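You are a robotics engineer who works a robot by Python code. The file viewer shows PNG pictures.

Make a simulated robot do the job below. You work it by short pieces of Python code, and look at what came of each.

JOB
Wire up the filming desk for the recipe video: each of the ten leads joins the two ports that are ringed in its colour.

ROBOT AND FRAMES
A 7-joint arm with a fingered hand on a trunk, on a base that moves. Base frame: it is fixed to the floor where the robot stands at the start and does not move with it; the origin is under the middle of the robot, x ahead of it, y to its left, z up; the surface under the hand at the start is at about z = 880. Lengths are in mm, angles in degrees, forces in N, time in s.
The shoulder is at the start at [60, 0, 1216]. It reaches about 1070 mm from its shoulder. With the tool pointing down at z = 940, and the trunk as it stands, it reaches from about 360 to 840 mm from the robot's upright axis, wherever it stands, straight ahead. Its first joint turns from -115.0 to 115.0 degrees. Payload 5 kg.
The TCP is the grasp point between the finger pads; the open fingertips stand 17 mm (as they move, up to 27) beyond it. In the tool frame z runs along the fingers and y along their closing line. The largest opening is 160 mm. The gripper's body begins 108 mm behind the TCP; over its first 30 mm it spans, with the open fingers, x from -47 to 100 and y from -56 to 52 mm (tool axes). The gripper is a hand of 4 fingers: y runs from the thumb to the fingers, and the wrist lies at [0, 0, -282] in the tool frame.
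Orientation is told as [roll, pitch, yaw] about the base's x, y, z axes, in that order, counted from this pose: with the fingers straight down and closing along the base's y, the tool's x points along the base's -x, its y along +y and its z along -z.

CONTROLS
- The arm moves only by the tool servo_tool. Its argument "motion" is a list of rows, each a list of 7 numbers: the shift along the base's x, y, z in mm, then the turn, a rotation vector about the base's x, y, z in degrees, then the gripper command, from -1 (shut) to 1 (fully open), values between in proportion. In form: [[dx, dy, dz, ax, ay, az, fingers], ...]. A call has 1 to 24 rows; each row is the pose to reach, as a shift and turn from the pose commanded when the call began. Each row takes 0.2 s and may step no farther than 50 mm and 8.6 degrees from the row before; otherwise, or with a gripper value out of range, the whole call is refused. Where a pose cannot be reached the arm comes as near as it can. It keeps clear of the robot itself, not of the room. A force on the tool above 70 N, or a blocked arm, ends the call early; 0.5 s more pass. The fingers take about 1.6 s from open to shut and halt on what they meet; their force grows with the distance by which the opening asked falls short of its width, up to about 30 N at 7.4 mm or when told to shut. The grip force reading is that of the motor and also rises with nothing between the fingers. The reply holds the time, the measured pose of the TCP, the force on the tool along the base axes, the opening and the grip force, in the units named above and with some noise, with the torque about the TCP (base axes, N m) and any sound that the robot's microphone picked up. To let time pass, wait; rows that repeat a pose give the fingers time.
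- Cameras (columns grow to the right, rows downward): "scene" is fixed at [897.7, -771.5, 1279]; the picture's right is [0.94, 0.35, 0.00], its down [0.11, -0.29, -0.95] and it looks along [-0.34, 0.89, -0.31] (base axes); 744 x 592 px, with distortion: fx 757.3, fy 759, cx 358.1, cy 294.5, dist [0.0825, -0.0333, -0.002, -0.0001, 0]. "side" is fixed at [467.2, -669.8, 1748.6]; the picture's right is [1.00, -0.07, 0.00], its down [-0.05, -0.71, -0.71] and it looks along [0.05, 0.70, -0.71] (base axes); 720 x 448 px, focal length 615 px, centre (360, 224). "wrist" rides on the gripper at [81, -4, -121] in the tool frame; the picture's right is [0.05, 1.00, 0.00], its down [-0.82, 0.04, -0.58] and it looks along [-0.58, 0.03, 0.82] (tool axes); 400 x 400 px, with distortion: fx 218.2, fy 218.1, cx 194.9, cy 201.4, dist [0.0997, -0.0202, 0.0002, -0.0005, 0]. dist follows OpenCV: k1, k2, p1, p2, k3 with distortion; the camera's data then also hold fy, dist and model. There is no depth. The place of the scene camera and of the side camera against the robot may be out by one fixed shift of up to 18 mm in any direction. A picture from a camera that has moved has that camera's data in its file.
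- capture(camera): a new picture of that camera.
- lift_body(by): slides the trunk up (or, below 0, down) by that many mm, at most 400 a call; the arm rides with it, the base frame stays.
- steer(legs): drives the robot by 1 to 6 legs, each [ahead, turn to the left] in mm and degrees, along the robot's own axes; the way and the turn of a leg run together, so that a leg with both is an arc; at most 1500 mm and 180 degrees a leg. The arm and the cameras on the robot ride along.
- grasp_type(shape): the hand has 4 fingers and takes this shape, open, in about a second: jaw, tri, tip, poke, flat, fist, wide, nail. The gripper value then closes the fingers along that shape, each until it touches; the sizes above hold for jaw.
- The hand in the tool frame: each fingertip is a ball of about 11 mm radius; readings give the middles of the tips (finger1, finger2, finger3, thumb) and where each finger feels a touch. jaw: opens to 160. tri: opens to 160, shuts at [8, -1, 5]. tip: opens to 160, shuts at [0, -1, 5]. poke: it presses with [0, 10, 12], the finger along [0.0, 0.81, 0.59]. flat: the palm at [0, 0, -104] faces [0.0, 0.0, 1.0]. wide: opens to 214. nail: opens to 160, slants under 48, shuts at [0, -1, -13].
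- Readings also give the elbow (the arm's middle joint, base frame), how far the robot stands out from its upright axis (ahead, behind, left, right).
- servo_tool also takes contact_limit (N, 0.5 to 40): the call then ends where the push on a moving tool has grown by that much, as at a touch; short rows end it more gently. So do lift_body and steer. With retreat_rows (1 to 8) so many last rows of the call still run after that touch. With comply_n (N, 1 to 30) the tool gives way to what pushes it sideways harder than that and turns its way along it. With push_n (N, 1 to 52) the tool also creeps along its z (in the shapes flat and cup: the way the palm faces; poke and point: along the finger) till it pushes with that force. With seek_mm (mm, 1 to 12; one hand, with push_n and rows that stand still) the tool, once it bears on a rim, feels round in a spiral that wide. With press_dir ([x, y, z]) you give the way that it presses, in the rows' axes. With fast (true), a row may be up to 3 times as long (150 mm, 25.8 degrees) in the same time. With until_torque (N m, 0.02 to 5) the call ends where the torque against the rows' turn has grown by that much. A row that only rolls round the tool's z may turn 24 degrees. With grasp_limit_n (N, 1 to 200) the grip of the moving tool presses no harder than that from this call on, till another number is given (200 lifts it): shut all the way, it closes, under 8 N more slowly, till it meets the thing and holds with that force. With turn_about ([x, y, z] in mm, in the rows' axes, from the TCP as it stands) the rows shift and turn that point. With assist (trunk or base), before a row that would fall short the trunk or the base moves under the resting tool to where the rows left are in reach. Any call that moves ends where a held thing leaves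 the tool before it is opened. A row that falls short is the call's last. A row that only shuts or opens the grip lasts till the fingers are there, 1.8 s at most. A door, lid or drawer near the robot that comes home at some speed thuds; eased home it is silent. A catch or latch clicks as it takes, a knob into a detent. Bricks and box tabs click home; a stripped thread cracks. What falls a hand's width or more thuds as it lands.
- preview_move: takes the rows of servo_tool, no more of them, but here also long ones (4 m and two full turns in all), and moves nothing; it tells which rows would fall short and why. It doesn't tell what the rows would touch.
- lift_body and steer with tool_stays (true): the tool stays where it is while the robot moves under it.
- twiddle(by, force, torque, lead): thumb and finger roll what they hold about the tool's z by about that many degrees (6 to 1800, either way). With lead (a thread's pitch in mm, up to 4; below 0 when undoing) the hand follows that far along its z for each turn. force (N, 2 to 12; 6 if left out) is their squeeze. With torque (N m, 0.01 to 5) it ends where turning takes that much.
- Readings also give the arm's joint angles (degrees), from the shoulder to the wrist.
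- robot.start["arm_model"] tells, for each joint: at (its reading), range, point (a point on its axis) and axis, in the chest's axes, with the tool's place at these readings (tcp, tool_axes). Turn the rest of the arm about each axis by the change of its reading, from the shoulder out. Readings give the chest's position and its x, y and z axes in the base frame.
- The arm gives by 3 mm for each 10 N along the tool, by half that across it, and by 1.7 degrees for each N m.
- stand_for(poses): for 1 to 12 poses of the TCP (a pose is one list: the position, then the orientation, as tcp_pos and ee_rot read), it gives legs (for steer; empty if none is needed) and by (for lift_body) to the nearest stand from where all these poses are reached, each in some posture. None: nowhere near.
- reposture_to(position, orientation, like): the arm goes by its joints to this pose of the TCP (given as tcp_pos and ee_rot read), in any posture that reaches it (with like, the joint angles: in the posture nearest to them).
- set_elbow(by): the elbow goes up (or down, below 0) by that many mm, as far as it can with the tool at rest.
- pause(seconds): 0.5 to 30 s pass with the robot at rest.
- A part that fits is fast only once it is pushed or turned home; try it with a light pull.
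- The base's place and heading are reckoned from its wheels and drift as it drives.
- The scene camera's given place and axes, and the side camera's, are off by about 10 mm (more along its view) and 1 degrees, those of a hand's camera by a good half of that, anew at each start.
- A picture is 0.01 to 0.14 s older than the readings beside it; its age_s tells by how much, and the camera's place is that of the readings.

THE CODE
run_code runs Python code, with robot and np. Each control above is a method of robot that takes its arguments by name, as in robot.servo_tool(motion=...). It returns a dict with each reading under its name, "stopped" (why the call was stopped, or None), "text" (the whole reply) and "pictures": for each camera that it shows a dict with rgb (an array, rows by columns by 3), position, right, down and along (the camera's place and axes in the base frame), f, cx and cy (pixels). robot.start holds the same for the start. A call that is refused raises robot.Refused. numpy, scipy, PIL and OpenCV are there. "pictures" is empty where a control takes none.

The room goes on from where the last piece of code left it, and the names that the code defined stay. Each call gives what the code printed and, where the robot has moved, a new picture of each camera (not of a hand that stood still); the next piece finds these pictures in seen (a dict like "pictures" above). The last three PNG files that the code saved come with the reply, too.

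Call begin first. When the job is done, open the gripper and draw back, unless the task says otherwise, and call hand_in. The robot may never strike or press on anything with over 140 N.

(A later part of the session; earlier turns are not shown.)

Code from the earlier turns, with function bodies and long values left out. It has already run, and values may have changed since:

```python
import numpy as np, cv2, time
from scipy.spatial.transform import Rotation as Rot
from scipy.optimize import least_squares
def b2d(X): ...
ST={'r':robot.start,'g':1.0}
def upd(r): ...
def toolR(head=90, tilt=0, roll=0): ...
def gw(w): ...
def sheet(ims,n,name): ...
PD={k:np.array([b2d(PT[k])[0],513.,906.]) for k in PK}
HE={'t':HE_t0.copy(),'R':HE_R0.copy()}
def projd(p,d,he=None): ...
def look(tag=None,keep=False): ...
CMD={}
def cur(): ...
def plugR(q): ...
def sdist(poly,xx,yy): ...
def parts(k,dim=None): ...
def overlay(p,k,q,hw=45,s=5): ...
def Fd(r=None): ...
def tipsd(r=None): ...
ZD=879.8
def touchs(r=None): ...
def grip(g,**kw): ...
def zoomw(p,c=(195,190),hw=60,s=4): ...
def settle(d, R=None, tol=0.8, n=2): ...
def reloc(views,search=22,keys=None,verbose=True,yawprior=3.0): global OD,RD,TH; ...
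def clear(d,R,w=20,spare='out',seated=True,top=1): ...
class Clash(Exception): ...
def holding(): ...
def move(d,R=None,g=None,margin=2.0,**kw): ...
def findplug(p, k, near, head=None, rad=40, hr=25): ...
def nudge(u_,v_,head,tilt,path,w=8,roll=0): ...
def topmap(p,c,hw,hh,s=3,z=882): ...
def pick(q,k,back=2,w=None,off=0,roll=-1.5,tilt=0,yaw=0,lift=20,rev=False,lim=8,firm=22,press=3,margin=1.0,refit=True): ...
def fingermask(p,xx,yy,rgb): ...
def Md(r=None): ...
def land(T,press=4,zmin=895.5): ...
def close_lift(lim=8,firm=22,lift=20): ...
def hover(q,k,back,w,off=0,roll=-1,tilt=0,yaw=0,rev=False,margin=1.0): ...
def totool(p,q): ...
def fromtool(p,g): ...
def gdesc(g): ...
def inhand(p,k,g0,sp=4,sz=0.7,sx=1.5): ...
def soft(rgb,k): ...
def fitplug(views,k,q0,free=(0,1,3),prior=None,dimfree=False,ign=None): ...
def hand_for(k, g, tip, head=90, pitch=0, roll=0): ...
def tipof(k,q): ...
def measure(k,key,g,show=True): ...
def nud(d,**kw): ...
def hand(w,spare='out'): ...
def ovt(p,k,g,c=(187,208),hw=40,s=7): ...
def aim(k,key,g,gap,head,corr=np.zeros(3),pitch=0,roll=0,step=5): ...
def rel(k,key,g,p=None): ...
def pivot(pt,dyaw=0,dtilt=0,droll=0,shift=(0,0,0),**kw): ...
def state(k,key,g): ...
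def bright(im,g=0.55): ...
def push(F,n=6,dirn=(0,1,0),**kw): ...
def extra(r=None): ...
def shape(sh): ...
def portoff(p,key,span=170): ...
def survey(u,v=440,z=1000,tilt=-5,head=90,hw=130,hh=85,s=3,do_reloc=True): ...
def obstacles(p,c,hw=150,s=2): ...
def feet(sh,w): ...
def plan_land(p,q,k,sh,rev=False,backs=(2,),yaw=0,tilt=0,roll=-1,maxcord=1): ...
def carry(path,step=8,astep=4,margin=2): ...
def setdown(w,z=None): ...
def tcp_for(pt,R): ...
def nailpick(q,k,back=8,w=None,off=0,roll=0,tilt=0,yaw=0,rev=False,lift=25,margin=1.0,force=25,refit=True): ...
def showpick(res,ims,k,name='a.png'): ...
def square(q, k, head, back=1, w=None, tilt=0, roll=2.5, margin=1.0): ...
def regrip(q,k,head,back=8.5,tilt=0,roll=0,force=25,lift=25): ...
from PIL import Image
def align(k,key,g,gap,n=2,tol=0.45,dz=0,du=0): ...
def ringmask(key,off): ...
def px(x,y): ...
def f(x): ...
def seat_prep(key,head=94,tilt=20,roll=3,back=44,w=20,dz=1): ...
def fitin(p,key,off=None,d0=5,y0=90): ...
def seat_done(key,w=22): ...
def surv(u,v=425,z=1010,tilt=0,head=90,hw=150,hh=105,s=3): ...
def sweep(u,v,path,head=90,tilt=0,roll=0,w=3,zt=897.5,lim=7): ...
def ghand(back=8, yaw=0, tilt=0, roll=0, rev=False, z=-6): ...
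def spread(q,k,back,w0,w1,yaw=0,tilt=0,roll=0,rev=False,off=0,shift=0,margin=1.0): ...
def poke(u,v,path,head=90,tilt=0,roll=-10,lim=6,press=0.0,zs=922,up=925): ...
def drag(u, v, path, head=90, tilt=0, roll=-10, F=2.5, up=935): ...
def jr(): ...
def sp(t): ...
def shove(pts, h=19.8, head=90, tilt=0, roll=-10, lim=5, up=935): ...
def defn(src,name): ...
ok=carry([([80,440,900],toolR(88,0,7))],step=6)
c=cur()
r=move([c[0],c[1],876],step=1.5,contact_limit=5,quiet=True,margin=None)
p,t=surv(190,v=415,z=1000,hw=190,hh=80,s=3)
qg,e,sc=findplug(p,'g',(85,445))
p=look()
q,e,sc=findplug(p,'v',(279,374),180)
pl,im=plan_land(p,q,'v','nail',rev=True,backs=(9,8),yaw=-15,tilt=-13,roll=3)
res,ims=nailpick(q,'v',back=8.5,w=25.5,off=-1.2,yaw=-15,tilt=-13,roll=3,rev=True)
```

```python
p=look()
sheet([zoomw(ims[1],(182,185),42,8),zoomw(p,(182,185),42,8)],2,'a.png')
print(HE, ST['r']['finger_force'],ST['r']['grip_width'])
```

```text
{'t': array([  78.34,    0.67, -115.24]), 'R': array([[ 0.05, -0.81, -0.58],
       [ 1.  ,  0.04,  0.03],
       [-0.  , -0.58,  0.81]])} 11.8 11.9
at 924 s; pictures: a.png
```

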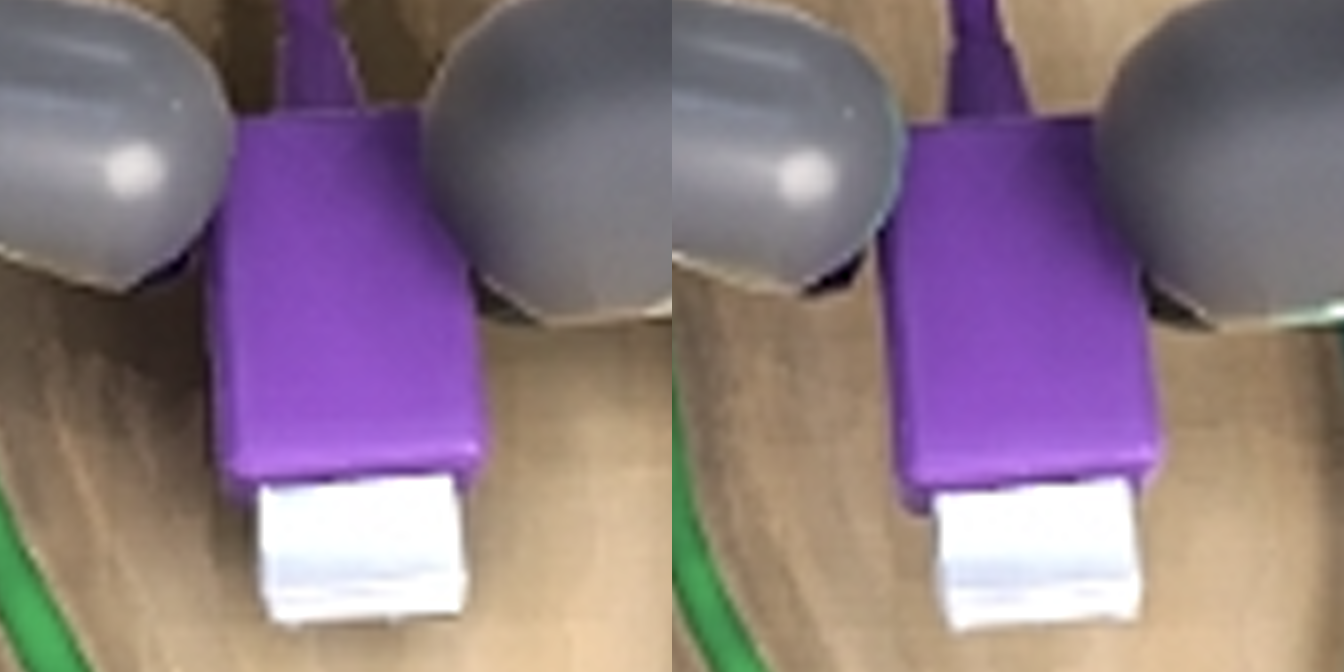

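```python
def fitplug2(p,k,q0,free=(0,1,3),prior=None,ign=None,metal=True):
    q0=np.array(q0,float);free=list(free);A=parts(k)
    for rep in range(3):
        PP=[projd(p,a@plugR(q0).T+q0[:3]) for a in A]
        allp=np.vstack(PP[:3]);x0,y0=np.maximum(np.floor(allp.min(0))-9,0).astype(int);x1,y1=np.minimum(np.ceil(allp.max(0))+10,400).astype(int)
        yy,xx=np.mgrid[y0:y1,x0:x1].astype(float);rgb=p['rgb'][y0:y1,x0:x1];m=soft(rgb,k)
        a=rgb.astype(float)+1; mm=np.clip((a[...,2]/a[...,0]-0.76)/0.16,0,1)*np.clip((a[...,1]/a.max(-1)-0.75)/0.12,0,1)*np.clip((a[...,0]/a.max(-1)-0.6)/0.15,0,1)
        sh=sdist(PP[0],xx,yy);sr=sdist(PP[1],xx,yy);st=sdist(PP[2],xx,yy);sa=np.minimum(sh,sr);b=(7,4,3)[rep]
        ok=np.ones(xx.shape,bool) if ign is None else ~ign(p,xx,yy,rgb)
        w=ok&(abs(sa)<b)&((sdist(PP[3],xx,yy)>0)|(sh<2))&(st>(3 if rep==0 else 1.5))
        w2=ok&(abs(st)<b)&(sh>(3 if rep==0 else 1.5))
        def f(x):
            q=q0.copy();q[free]=x;R=plugR(q);s_=(1.0,0.6,0.4)[rep]
            P=[projd(p,a@R.T+q[:3]) for a in A[:3]]
            sd=np.minimum(sdist(P[0],xx[w],yy[w]),sdist(P[1],xx[w],yy[w]))
            res=[1/(1+np.exp(np.clip(sd/s_,-30,30)))-m[w]]
            if metal: res.append(1/(1+np.exp(np.clip(sdist(P[2],xx[w2],yy[w2])/s_,-30,30)))-mm[w2])
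            if prior is not None: res.append(prior(q))
            return np.concatenate(res)
        s=least_squares(f,q0[free],loss='soft_l1',f_scale=0.3,max_nfev=40);q0[free]=s.x
    return q0,float(np.sqrt(np.mean(s.fun**2)))
def inhand2(p,k,g0,sp=4,sz=0.6,sx=1.5,metal=True,ign=fingermask):
    q0=fromtool(p,g0); piv=g0[1].T@(np.array([0,0,g0[0][2]])-g0[0])
    def prior(q):
        g=totool(p,q); a=g[0]+g[1]@piv; dr=Rot.from_matrix(g0[1].T@g[1]).as_rotvec(degrees=True)
        return 0.6*np.array([a[0]/sx,(a[2]-g0[0][2])/sz,dr[0]/2.5,dr[1]/sp,dr[2]/8])
    q,e=fitplug2(p,k,q0,free=range(6),prior=prior,ign=ign,metal=metal); return totool(p,q),q,e
def ovr(p,k,g,c=(182,185),hw=42,s=7):
    M=np.array([[-s,0,s*(c[0]+hw)],[0,-s,s*(c[1]+hw)]],float)
    im=cv2.warpAffine(np.ascontiguousarray(p['rgb']),M,(2*hw*s,2*hw*s),flags=cv2.INTER_CUBIC); q=fromtool(p,g)
    for a in parts(k)[:3]:
        uv=projd(p,a@plugR(q).T+q[:3])@M[:,:2].T+M[:,2]
        cv2.polylines(im,[cv2.convexHull((uv*16).astype(np.int32))],True,(255,0,0) if k in 'tbgwv' else (0,0,255),1,cv2.LINE_AA,4)
    return im
qa,ea=fitplug2(ims[0],'v',q,ign=fingermask); qb,eb=fitplug2(ims[1],'v',np.r_[qa[:3],qa[3]-8,0,0],ign=fingermask); print(qa,ea,qb,eb)
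g0=totool(ims[1],qb); print(gdesc(g0))
for sz in (0.3,0.6,3):
    G,qq,e=inhand2(p,'v',g0,sz=sz); print(sz,gdesc(G),e,qq, (G[0]+G[1]@[22.8,0,0]))
G,qq,e=inhand2(p,'v',g0)
sheet([ovr(ims[1],'v',g0),ovr(p,'v',G)],2,'a.png')
```

```text
[276.87 372.91 885.45 180.3    0.     0.  ] 0.1812855624901968 [278.33 372.4  885.45 171.73   0.     0.  ] 0.2042606639567191
centre(tool) [ 7.73 -3.   -3.02] yaw -173.2 pitchup -12.1 roll 4.2
0.3 centre(tool) [ 8.39 -3.11 -3.47] yaw -173.0 pitchup -9.5 roll 2.8 0.1538889977305198 [276.83 371.1  908.36 172.1    2.77  -0.92] [30.71 -5.83  0.3 ]
0.6 centre(tool) [ 8.47 -3.1  -3.64] yaw -173.1 pitchup -9.4 roll 2.8 0.15305330186962188 [276.79 371.11 908.54 172.09   2.85  -0.95] [30.8  -5.82  0.1 ]
3 centre(tool) [ 8.54 -3.04 -3.79] yaw -173.0 pitchup -9.6 roll 1.6 0.15354134317020862 [276.77 371.17 908.71 172.11   2.72  -2.19] [30.86 -5.77 -0.01]
at 924 s; pictures: a.png
```

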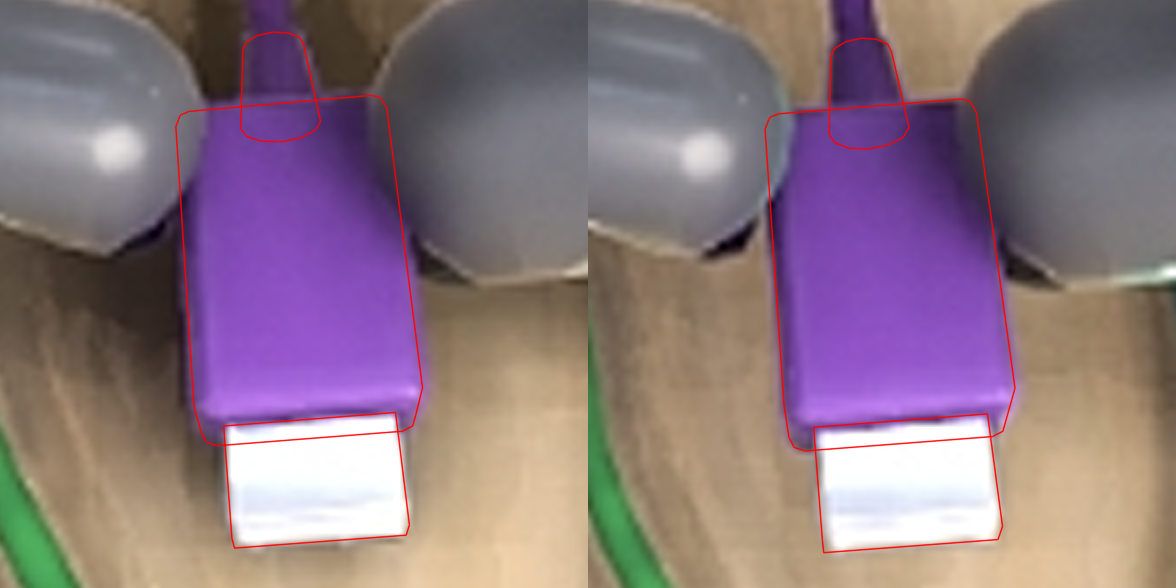

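```python
T,R=hand_for('v',G,PD['vS']+[0,-32,25],83,0,-2); print(T,clear(T,R,12,'in',top=3))
for dep in (0,3,5):
    T2,R2=hand_for('v',G,PD['vS']+[0,dep,0],83,0,-2); print(dep,T2,clear(T2,R2,12,'in',top=4))
c=cur()
ok=carry([([c[0],c[1],965],CMD['R']),([280,400,965],toolR(-75,-12,3)),([T[0],T[1]-10,955],R),(T,R)],step=8); print(ok,holding(),Fd(),ST['r']['finger_force'],jr())
p=look(); G2,qq,e=inhand2(p,'v',G); print(gdesc(G2),e)
Image.fromarray(ovr(p,'v',G2)).save('a.png')
```

```text
[282.8  450.06 929.96] [(41.3, 'finger', 'plugwS'), (41.9, 'thumb', 'switch'), (48.9, 'thumb', 'keys')]
0 [282.8  482.06 904.96] [(4.2, 'finger', 'plugwS'), (9.9, 'thumb', 'switch'), (17.1, 'thumb', 'keys'), (29.5, 'cam', 'wall')]
3 [282.8  485.06 904.96] [(2.0, 'finger', 'plugwS'), (6.9, 'thumb', 'switch'), (14.1, 'thumb', 'keys'), (26.5, 'cam', 'wall')]
5 [282.8  487.06 904.96] [(0.4, 'finger', 'plugwS'), (4.9, 'thumb', 'switch'), (12.1, 'thumb', 'keys'), (24.5, 'cam', 'wall')]
True True [ 0.05  0.71 -0.5 ] 10.9 ([180.0, -290.0], [37.9, 25.0, -43.3, 108.9, -0.9, 52.8, 93.4])
centre(tool) [ 8.34 -2.62 -3.22] yaw -173.8 pitchup -8.8 roll 0.7 0.16423390453168643
at 933 s; pictures: scene, wrist, side, a.png
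```

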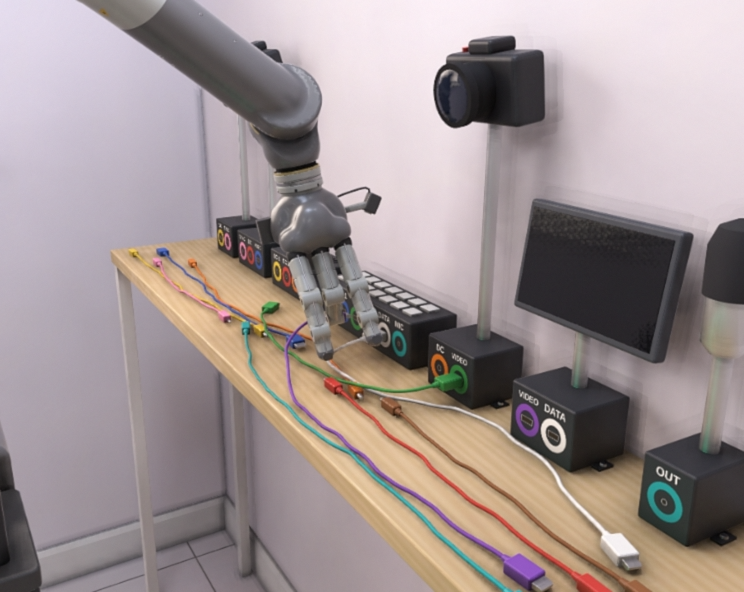

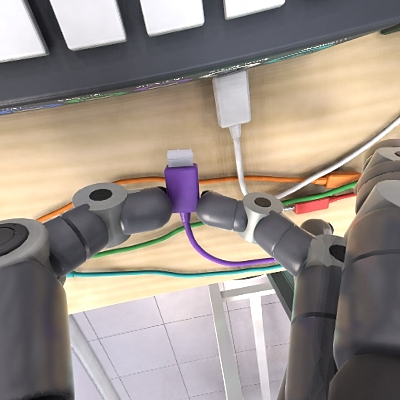

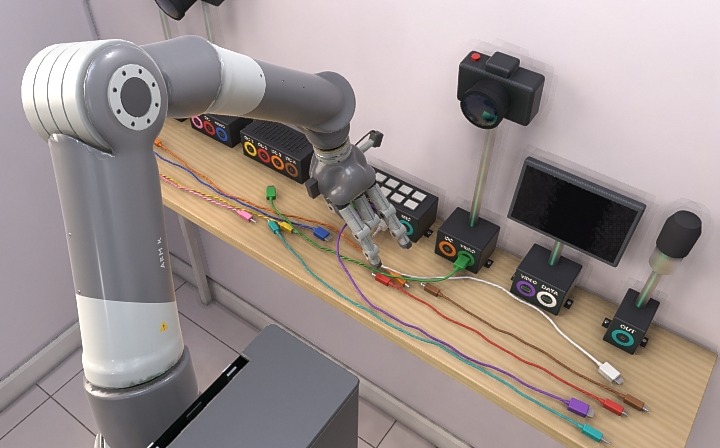

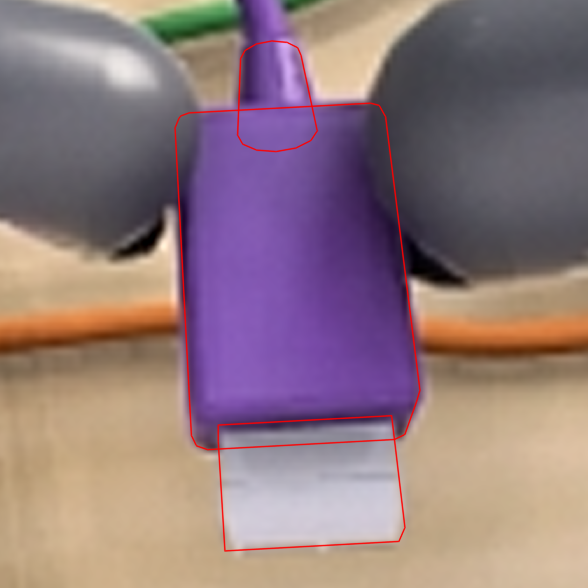

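```python
G=(0.5*(G[0]+G2[0]),Rot.from_matrix([G[1],G2[1]]).mean().as_matrix())
T,R=hand_for('v',G,PD['vS']+[0,-24,0],83,0,-2); r=move(T,R,step=4,contact_limit=3); settle(T); print(Fd(),touchs(),tipsd())
def nboff(p,nk):
    k=nk[0]; q0=np.r_[PD[nk]-[0,13.8+0.3,0],90,0,0]
    q,e,_=fitplug([p],k,q0,free=(0,1),ign=fingermask); return q[:3]-q0[:3],q,e
p=look(); G2,qq,e=inhand2(p,'v',G); print(gdesc(G2),e)
off,qw,e=nboff(p,'wS'); print('white off',off,e,'tip-port',tipof('v',qq)-PD['vS'],qq)
def ovp(p,items,c=(195,140),hw=70,s=5):
    im=cv2.resize(np.ascontiguousarray(p['rgb'][c[1]-hw:c[1]+hw,c[0]-hw:c[0]+hw]),None,fx=s,fy=s,interpolation=cv2.INTER_CUBIC)
    def P_(X): return (projd(p,X)-[c[0]-hw,c[1]-hw]+0.5)*s-0.5
    for it in items:
        if isinstance(it,tuple):
            for a in parts(it[0])[:3]: cv2.polylines(im,[cv2.convexHull((P_(a@plugR(it[1]).T+it[1][:3])*16).astype(np.int32))],True,(255,0,0),1,cv2.LINE_AA,4)
        else: cv2.polylines(im,[(P_(np.array(it,float))*16).astype(np.int32)],False,(0,255,255),1,cv2.LINE_AA,4)
    return im
def edge(key): u=PD[key][0]; return np.c_[np.linspace(u-70,u+70,15),np.full(15,513),np.full(15,949.8)]
Image.fromarray(ovp(p,[('v',qq),('w',qw),edge('vS')],hw=90,s=4)).save('a.png')
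```

```text
[-0.12  0.29  0.8 ] [None, [-2.7, 9.5, -9.2], [-30.5, 98.2, 14.3], [1.2, -11.8, -9.4]] [[392.37 461.04 916.67]
 [296.32 451.28 918.23]
 [367.34 406.92 901.32]
 [262.14 459.44 918.18]]
centre(tool) [ 8.3  -2.23 -3.17] yaw -174.6 pitchup -9.0 roll 1.7 0.1718856617836301
white off [-1.04  1.83  0.  ] 0.4925774268562402 tip-port [  0.39 -24.99  -0.15] [281.24 465.44 909.65  81.79  -0.    -2.05]
at 937 s; pictures: scene, wrist, side, a.png
```

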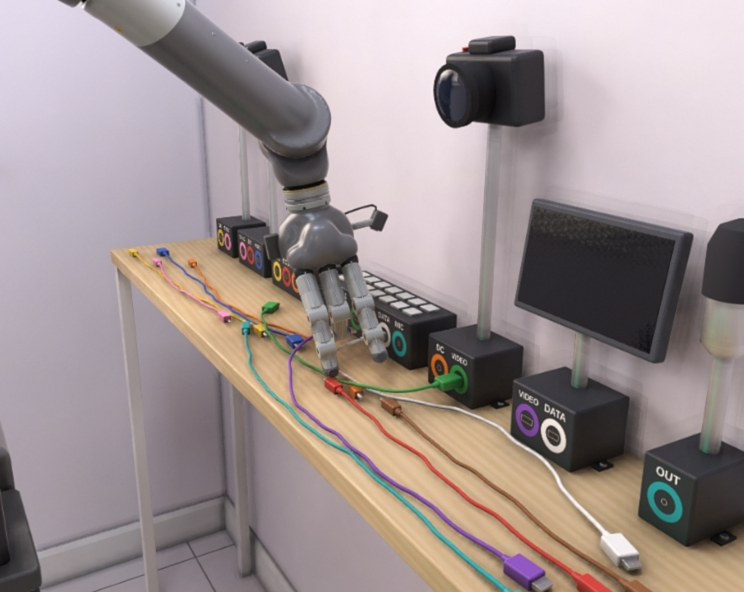

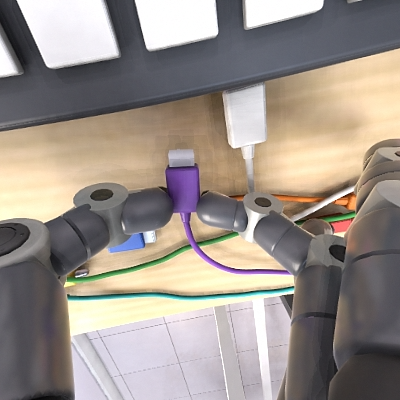

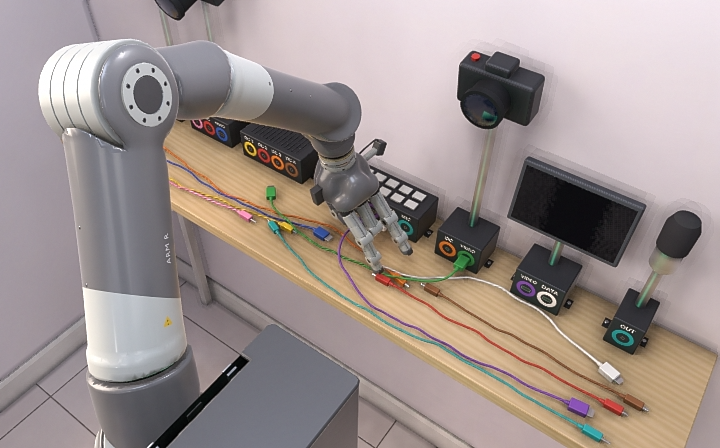

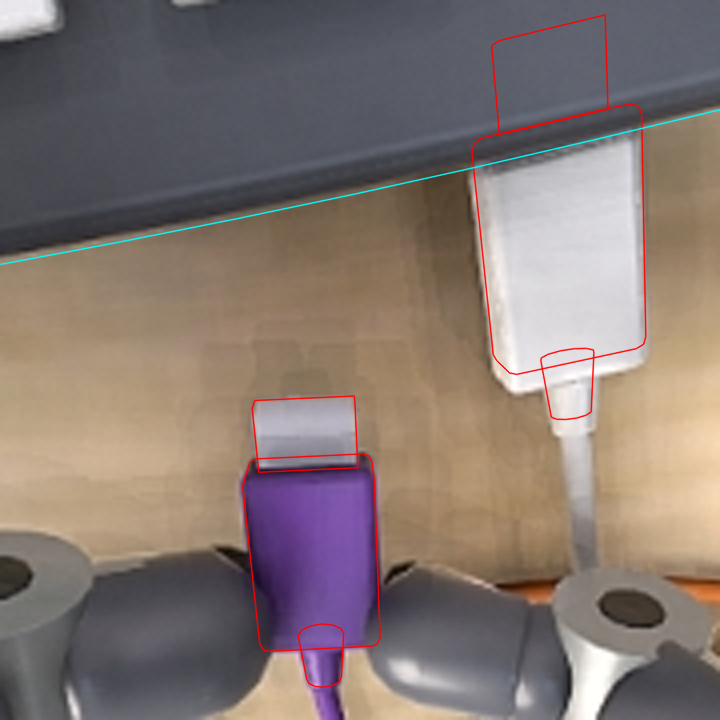

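```python
def devmask(p,xx,yy,rgb):
    # pixels hidden by / showing the devices as seen from above, plus fingers
    c=b2d(p['position']) if 0 else None
    u0=b2d(p['X'])[0]; E=projd(p,np.c_[np.linspace(u0-130,u0+130,40),np.full(40,513),np.full(40,949.8)]); E2=projd(p,np.c_[np.linspace(u0-130,u0+130,40),np.full(40,513),np.full(40,905.)])
    m=np.zeros(xx.shape,bool)
    for e in (E,E2):
        o=np.argsort(e[:,0]); m|=yy<np.interp(xx,e[o,0],e[o,1])+4
    return m|fingermask(p,xx,yy,rgb)
def nboff(p,nk):
    k=nk[0]; q0=np.r_[PD[nk]-[0,13.8+0.2,0],90,0,0]
    q,e,_=fitplug([p],k,q0,free=(0,1),ign=devmask); return q[:3]-q0[:3],q,e
def relR(k,key,g,nk,refit=True,metal=True):
    p=look(); 
    if refit: g2,qq,e=inhand2(p,k,g,sp=1.5,sz=0.3,ign=devmask,metal=metal)
    else: g2,qq,e=g,fromtool(p,g),0
    off,qw,e2=nboff(p,nk); d=tipof(k,qq)-PD[key]-off
    print('  tip-port',d,'off',off[:2],'plug ypr',qq[3:].round(1),'e %.2f %.2f'%(e,e2),'F',Fd(),'w',ST['r']['grip_width'],ST['r']['finger_force'],[i for i,t in enumerate(touchs() or []) if t is not None])
    return p,d,g2,[(k,qq),(nk[0],qw),edge(key)]
p,d,G,it=relR('v','vS',G,'wS')
nud([-d[0],-12-d[1],-d[2]],step=3); p,d,G,it=relR('v','vS',G,'wS')
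nud([-d[0],0,-d[2]],step=3); p,d,G,it=relR('v','vS',G,'wS')
Image.fromarray(ovp(p,it,c=(200,165),hw=70,s=5)).save('a.png')
```

```text
tip-port [  1.38 -24.06  -0.01] off [-0.99 -0.88] plug ypr [81.8 -0.1 -2. ] e 0.17 0.20 F [-0.12  0.29  0.8 ] w 11.6 17.6 [1, 2, 3]
  tip-port [  0.75 -12.17  -1.2 ] off [-1.8  -0.35] plug ypr [82.2  0.3 -3. ] e 0.18 0.13 F [-0.02  0.78 -0.2 ] w 11.6 17.5 [1, 3]
  tip-port [  0.43 -13.07   0.89] off [-1.26 -0.21] plug ypr [82.1  0.7 -2.7] e 0.17 0.14 F [ 0.69 -0.33 -0.4 ] w 11.6 17.8 [1, 3]
at 939 s; pictures: scene, wrist, side, a.png
```

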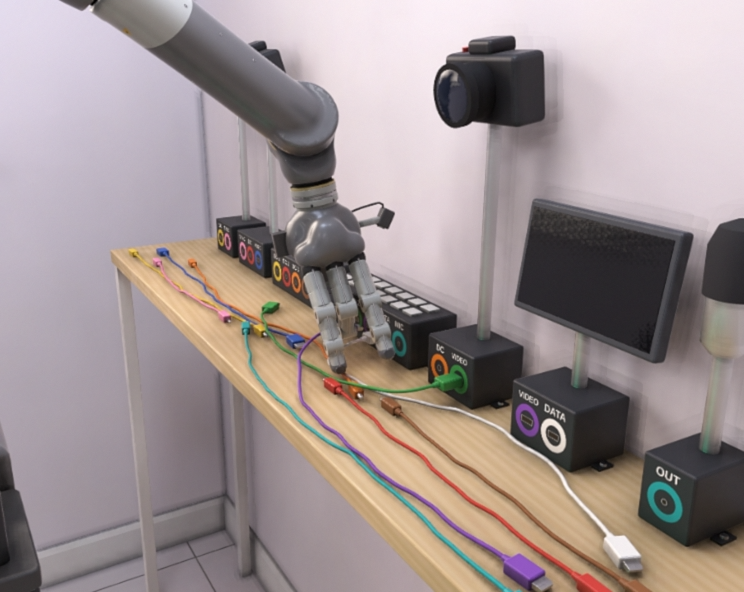

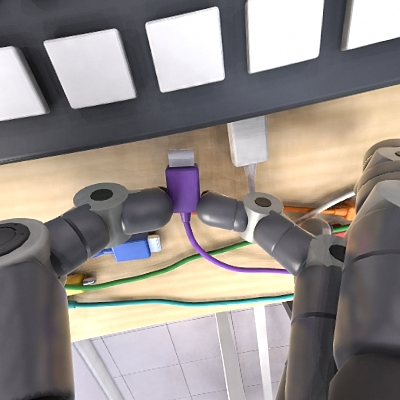

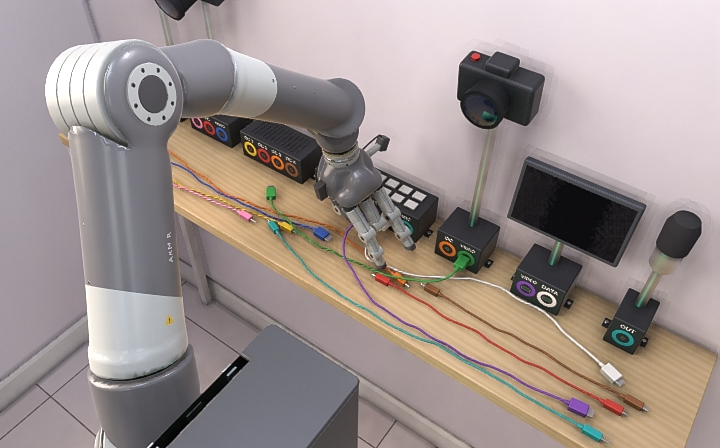

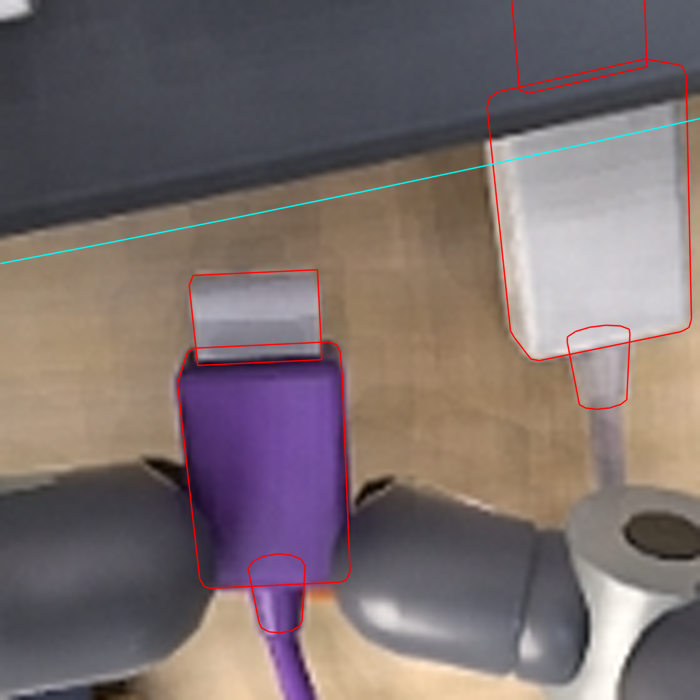

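```python
def tipnow(k,g,n=3):
    v=[tipof(k,fromtool(look(),g)) for i in range(n)]; return np.mean(v,0)
OFF=np.array([-1.4,-0.4,0])
def creep(k,key,g,off,maxd=4.5,lim=2.5):
    t=tipnow(k,g,1)-PD[key]-off
    r=nud([0,maxd-t[1],0],step=0.8,contact_limit=lim); t=tipnow(k,g,2)-PD[key]-off
    print('  creep ->',t.round(2),'stopped' if r['stopped'] else 'free','F',Fd(),'M',Md(),[i for i,t_ in enumerate(touchs() or []) if t_ is not None],ST['r']['finger_force']); return t
nud([-0.4,9,-0.3],step=3); t=tipnow('v',G)-PD['vS']-OFF; print(t,Fd())
t=creep('v','vS',G,OFF)
p=look(); Image.fromarray(ovp(p,[('v',fromtool(p,G))],c=(200,175),hw=60,s=5)).save('a.png')
```

```text
[ 1.53 -3.33  0.39] [0.47 0.68 0.3 ]
  creep -> [-0.68  1.65  0.79] stopped F [ 1.   -0.85  0.  ] M [ 0.02  0.05 -0.01] [1, 3] 21.3
at 942 s; pictures: scene, wrist, side, a.png
```

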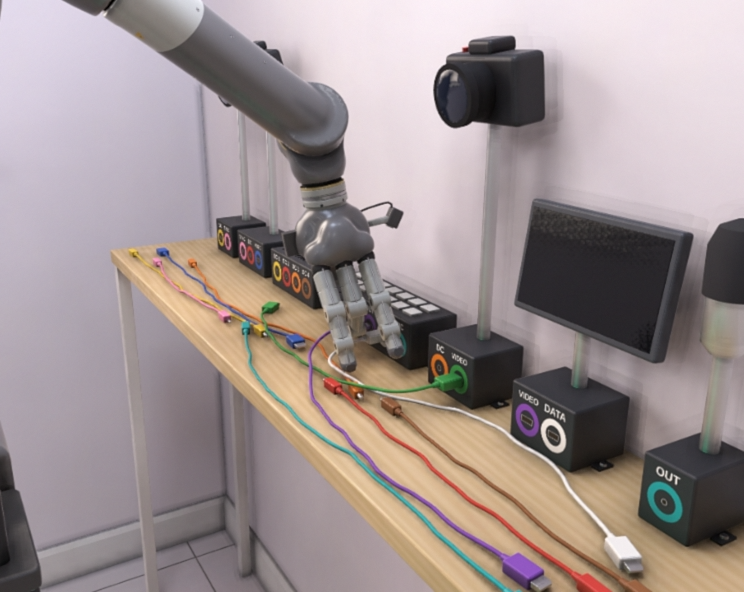

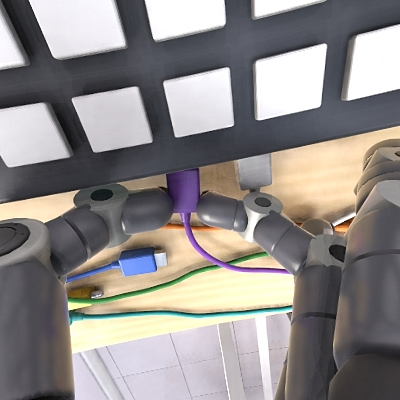

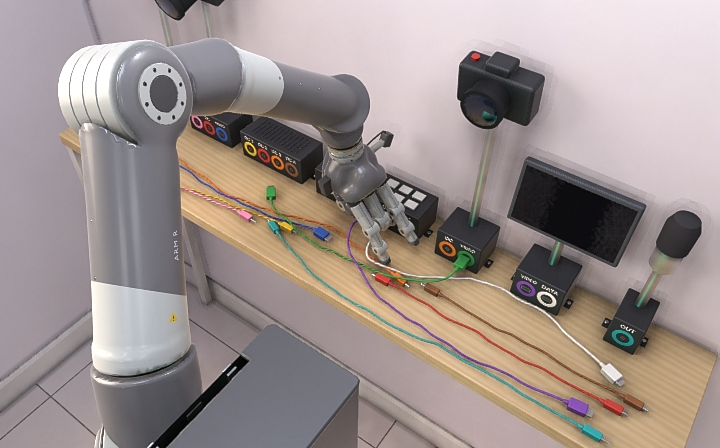

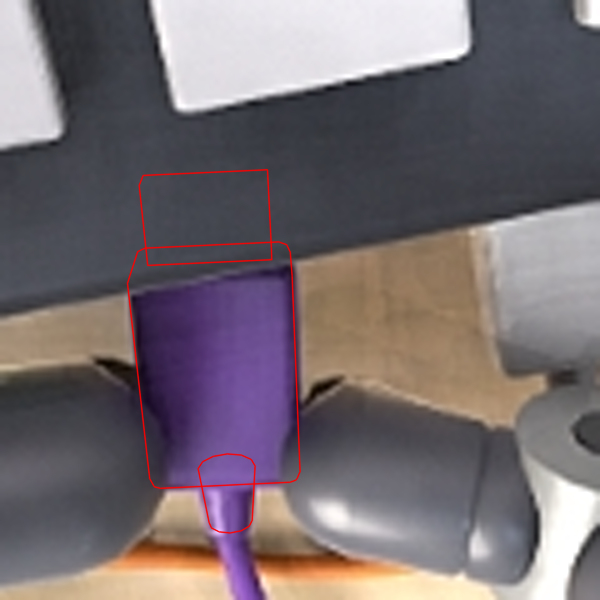

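```python
def st2(k,key,g,off,tag=''):
    t=tipnow(k,g,2)-PD[key]-off; r=ST['r']
    print(' ',tag,'tip',t.round(2),'F',Fd(),'M',Md(),[i for i,t_ in enumerate(touchs() or []) if t_ is not None],'w',r['grip_width'],r['finger_force'],extra()); return t
push(7,n=6); st2('v','vS',G,OFF,'7N'); pa=look()
push(11,n=6); st2('v','vS',G,OFF,'11N'); pb=look()
sheet([ovp(a,[('v',fromtool(a,G))],c=(205,185),hw=55,s=5) for a in (pa,pb)],2,'a.png')
```

```text
7N tip [-1.08  3.84  1.43] F [ 0.85 -6.94  1.  ] M [ 0.02  0.03 -0.01] [1, 3] w 11.0 24.8 []
  11N tip [-1.15  4.9   1.29] F [-0.76 -8.59  1.2 ] M [ 0.1   0.02 -0.02] [1, 3] w 11.0 25.0 []
at 945 s; pictures: scene, wrist, side, a.png
```

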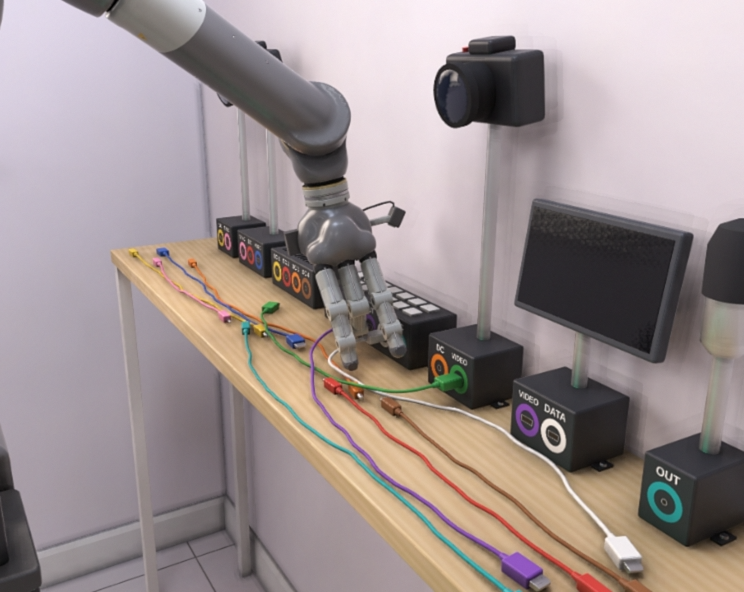

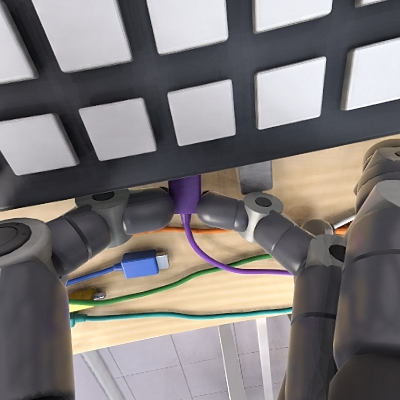

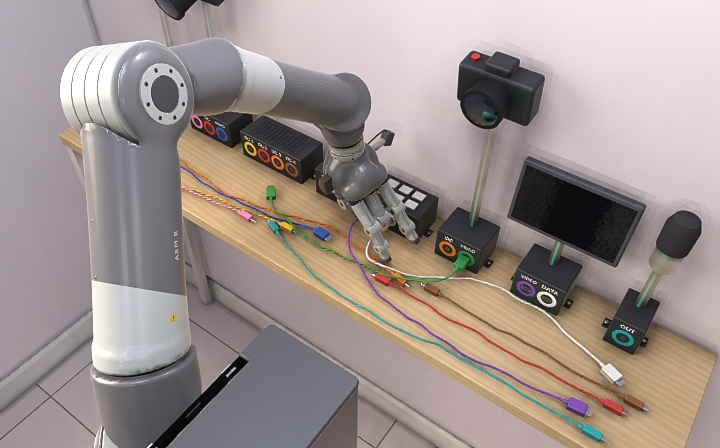

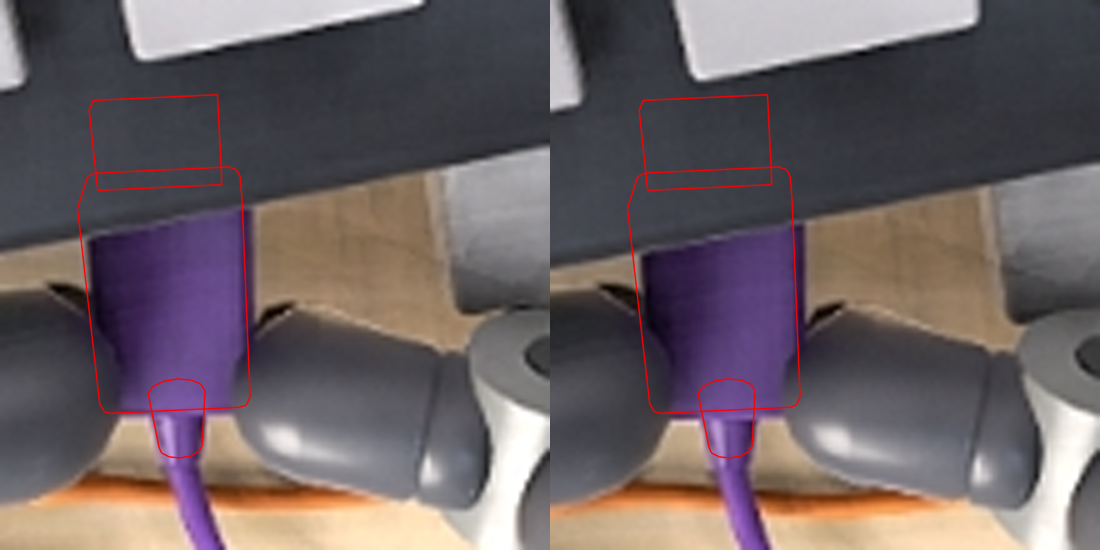

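```python
push(4,n=3); nud([3,0,-1.2],step=1); st2('v','vS',G,OFF,'shift'); pa=look()
push(14,n=8); st2('v','vS',G,OFF,'14N'); pb=look()
sheet([ovp(a,[('v',fromtool(a,G))],c=(205,185),hw=55,s=5) for a in (pa,pb)],2,'a.png')
```

```text
shift tip [-0.08  4.08  0.61] F [-3.67 -5.69  3.3 ] M [ 0.16 -0.    0.03] [1, 3] w 11.0 25.4 []
  14N tip [-0.94  5.24 -0.58] F [ -4.26 -14.94   4.1 ] M [ 0.16 -0.   -0.03] [1, 3] w 11.2 25.0 []
at 949 s; pictures: scene, wrist, side, a.png
```

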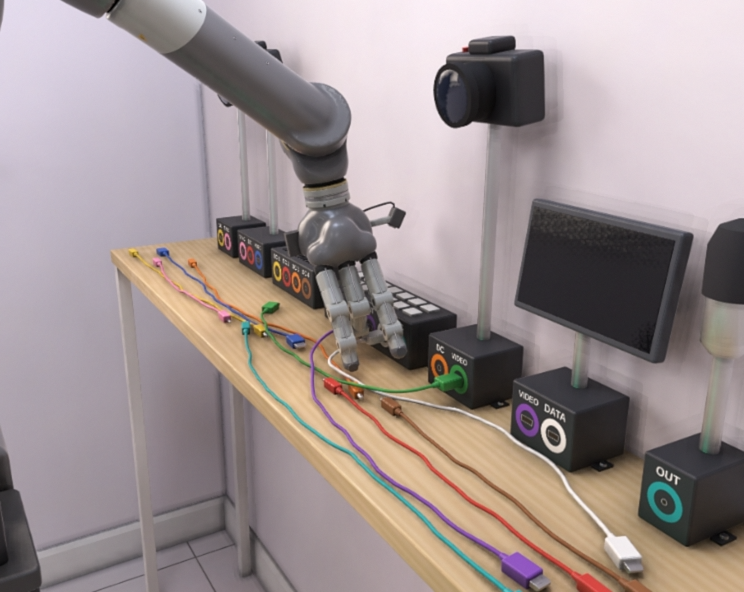

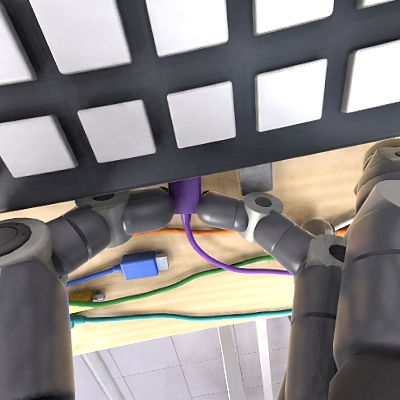

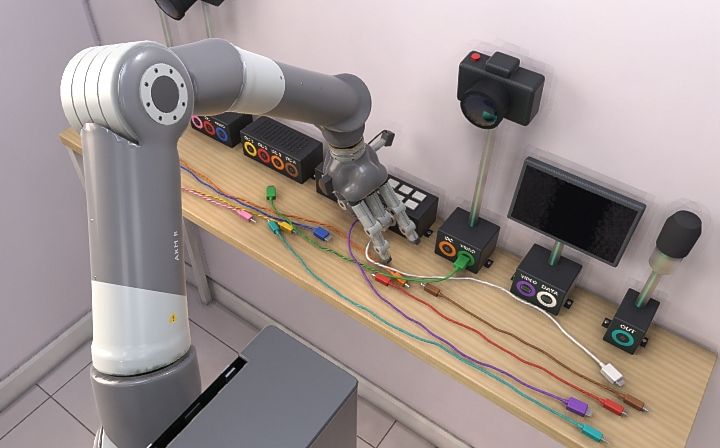

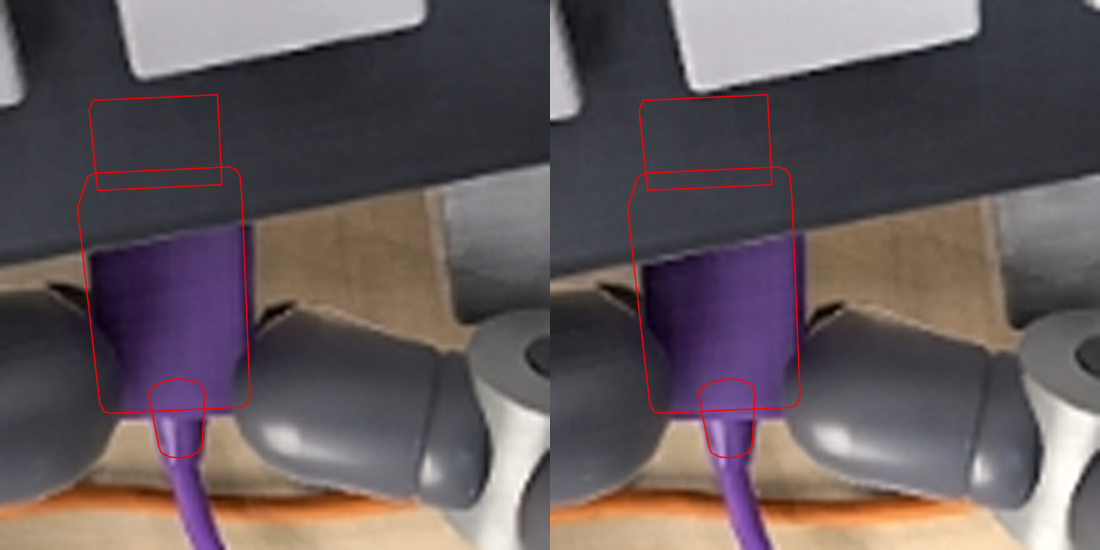

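```python
push(3,n=4); tip=PD['vS']+OFF+[0,1,0]
pivot(tip,dyaw=5.0,shift=(0.5,0,0),step=1,astep=1); st2('v','vS',G,OFF,'pivot'); pa=look(); print(touchs())
push(14,n=8); st2('v','vS',G,OFF,'14N'); pb=look(); print(touchs())
sheet([ovp(a,[('v',fromtool(a,G))],c=(205,185),hw=55,s=5) for a in (pa,pb)],2,'a.png')
```

```text
pivot tip [-1.11  6.02  0.6 ] F [-4.78 -4.41  2.6 ] M [ 0.05 -0.03 -0.04] [1, 3] w 10.8 25.1 []
[None, [-0.7, 11.1, -9.5], None, [1.5, -11.0, -9.8]]
  14N tip [-1.16  6.53  0.57] F [ -4.42 -14.29   4.4 ] M [ 0.13 -0.    0.  ] [1, 3] w 10.9 25.0 []
[None, [-1.3, 11.0, -10.2], None, [2.1, -10.3, -9.2]]
at 953 s; pictures: scene, wrist, side, a.png
```

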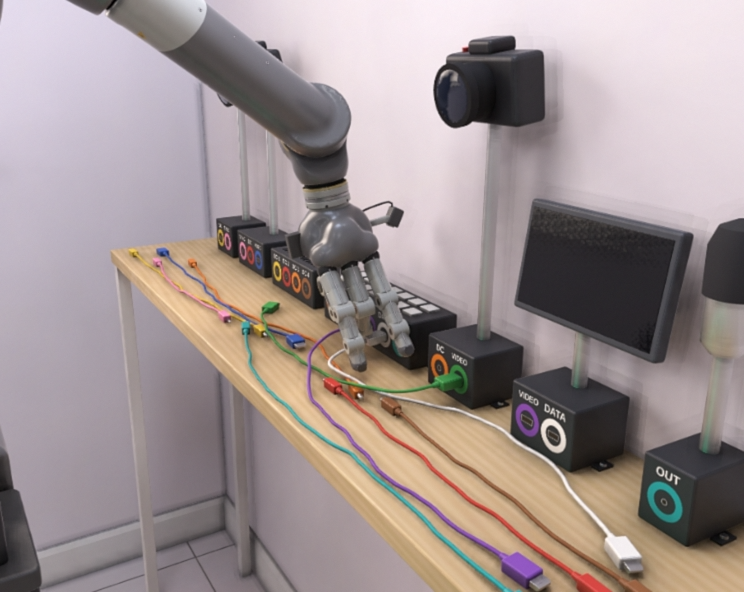

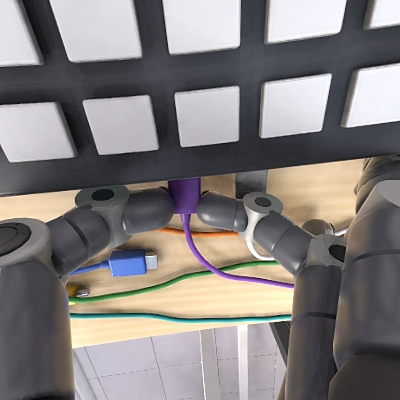

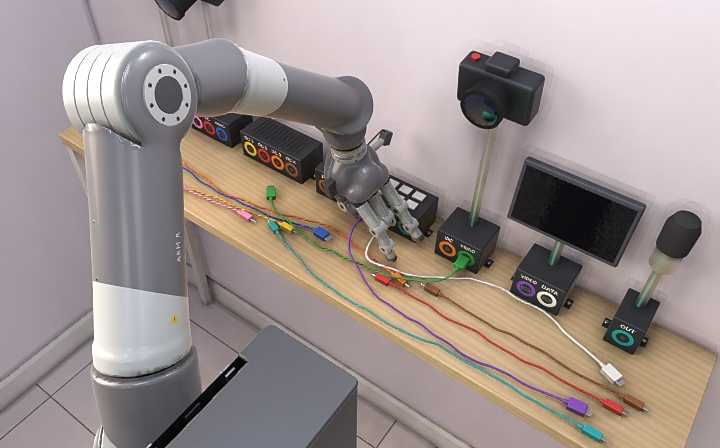

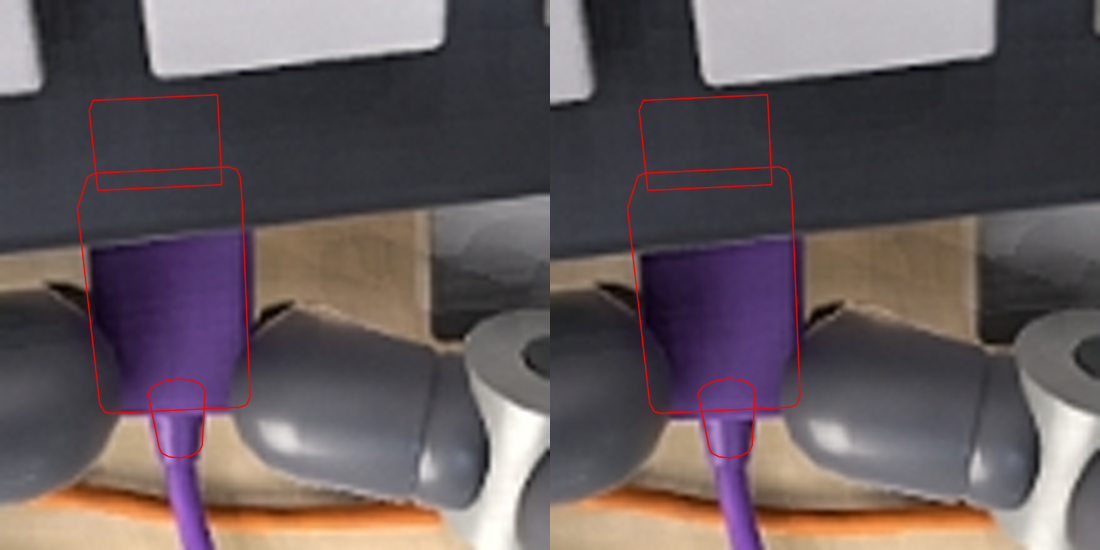

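```python
push(1,n=5); nud([-1.2,0,0.8],step=1); print(Fd())
grip(gw(22),grasp_limit_n=200); print(touchs(),Fd())
r=nud([0,-8,6],step=3); r=nud([0,-12,30],step=8); print(Fd())
move([284,425,985],toolR(-100,-5,0)); move([284,425,985],toolR(0,0,0)); move([284,440,965],toolR(92,8))
p=look(); qv,dep,e=fitin(p,'vS',d0=5,y0=85); print(qv,dep,e)
Image.fromarray(bright(overlay(p,'v',qv,40,7))).save('a.png')
```

```text
[-2.84 -1.    2.2 ]
[None, [0.8, 29.5, -4.9], None, None] [-2.14 -1.19  1.7 ]
[ 0.44  1.17 -0.3 ]
[282.26 494.99 910.    83.47  -0.67  -1.16] 5.694459741889659 0.17430742939188387
at 966 s; pictures: scene, wrist, side, a.png
```

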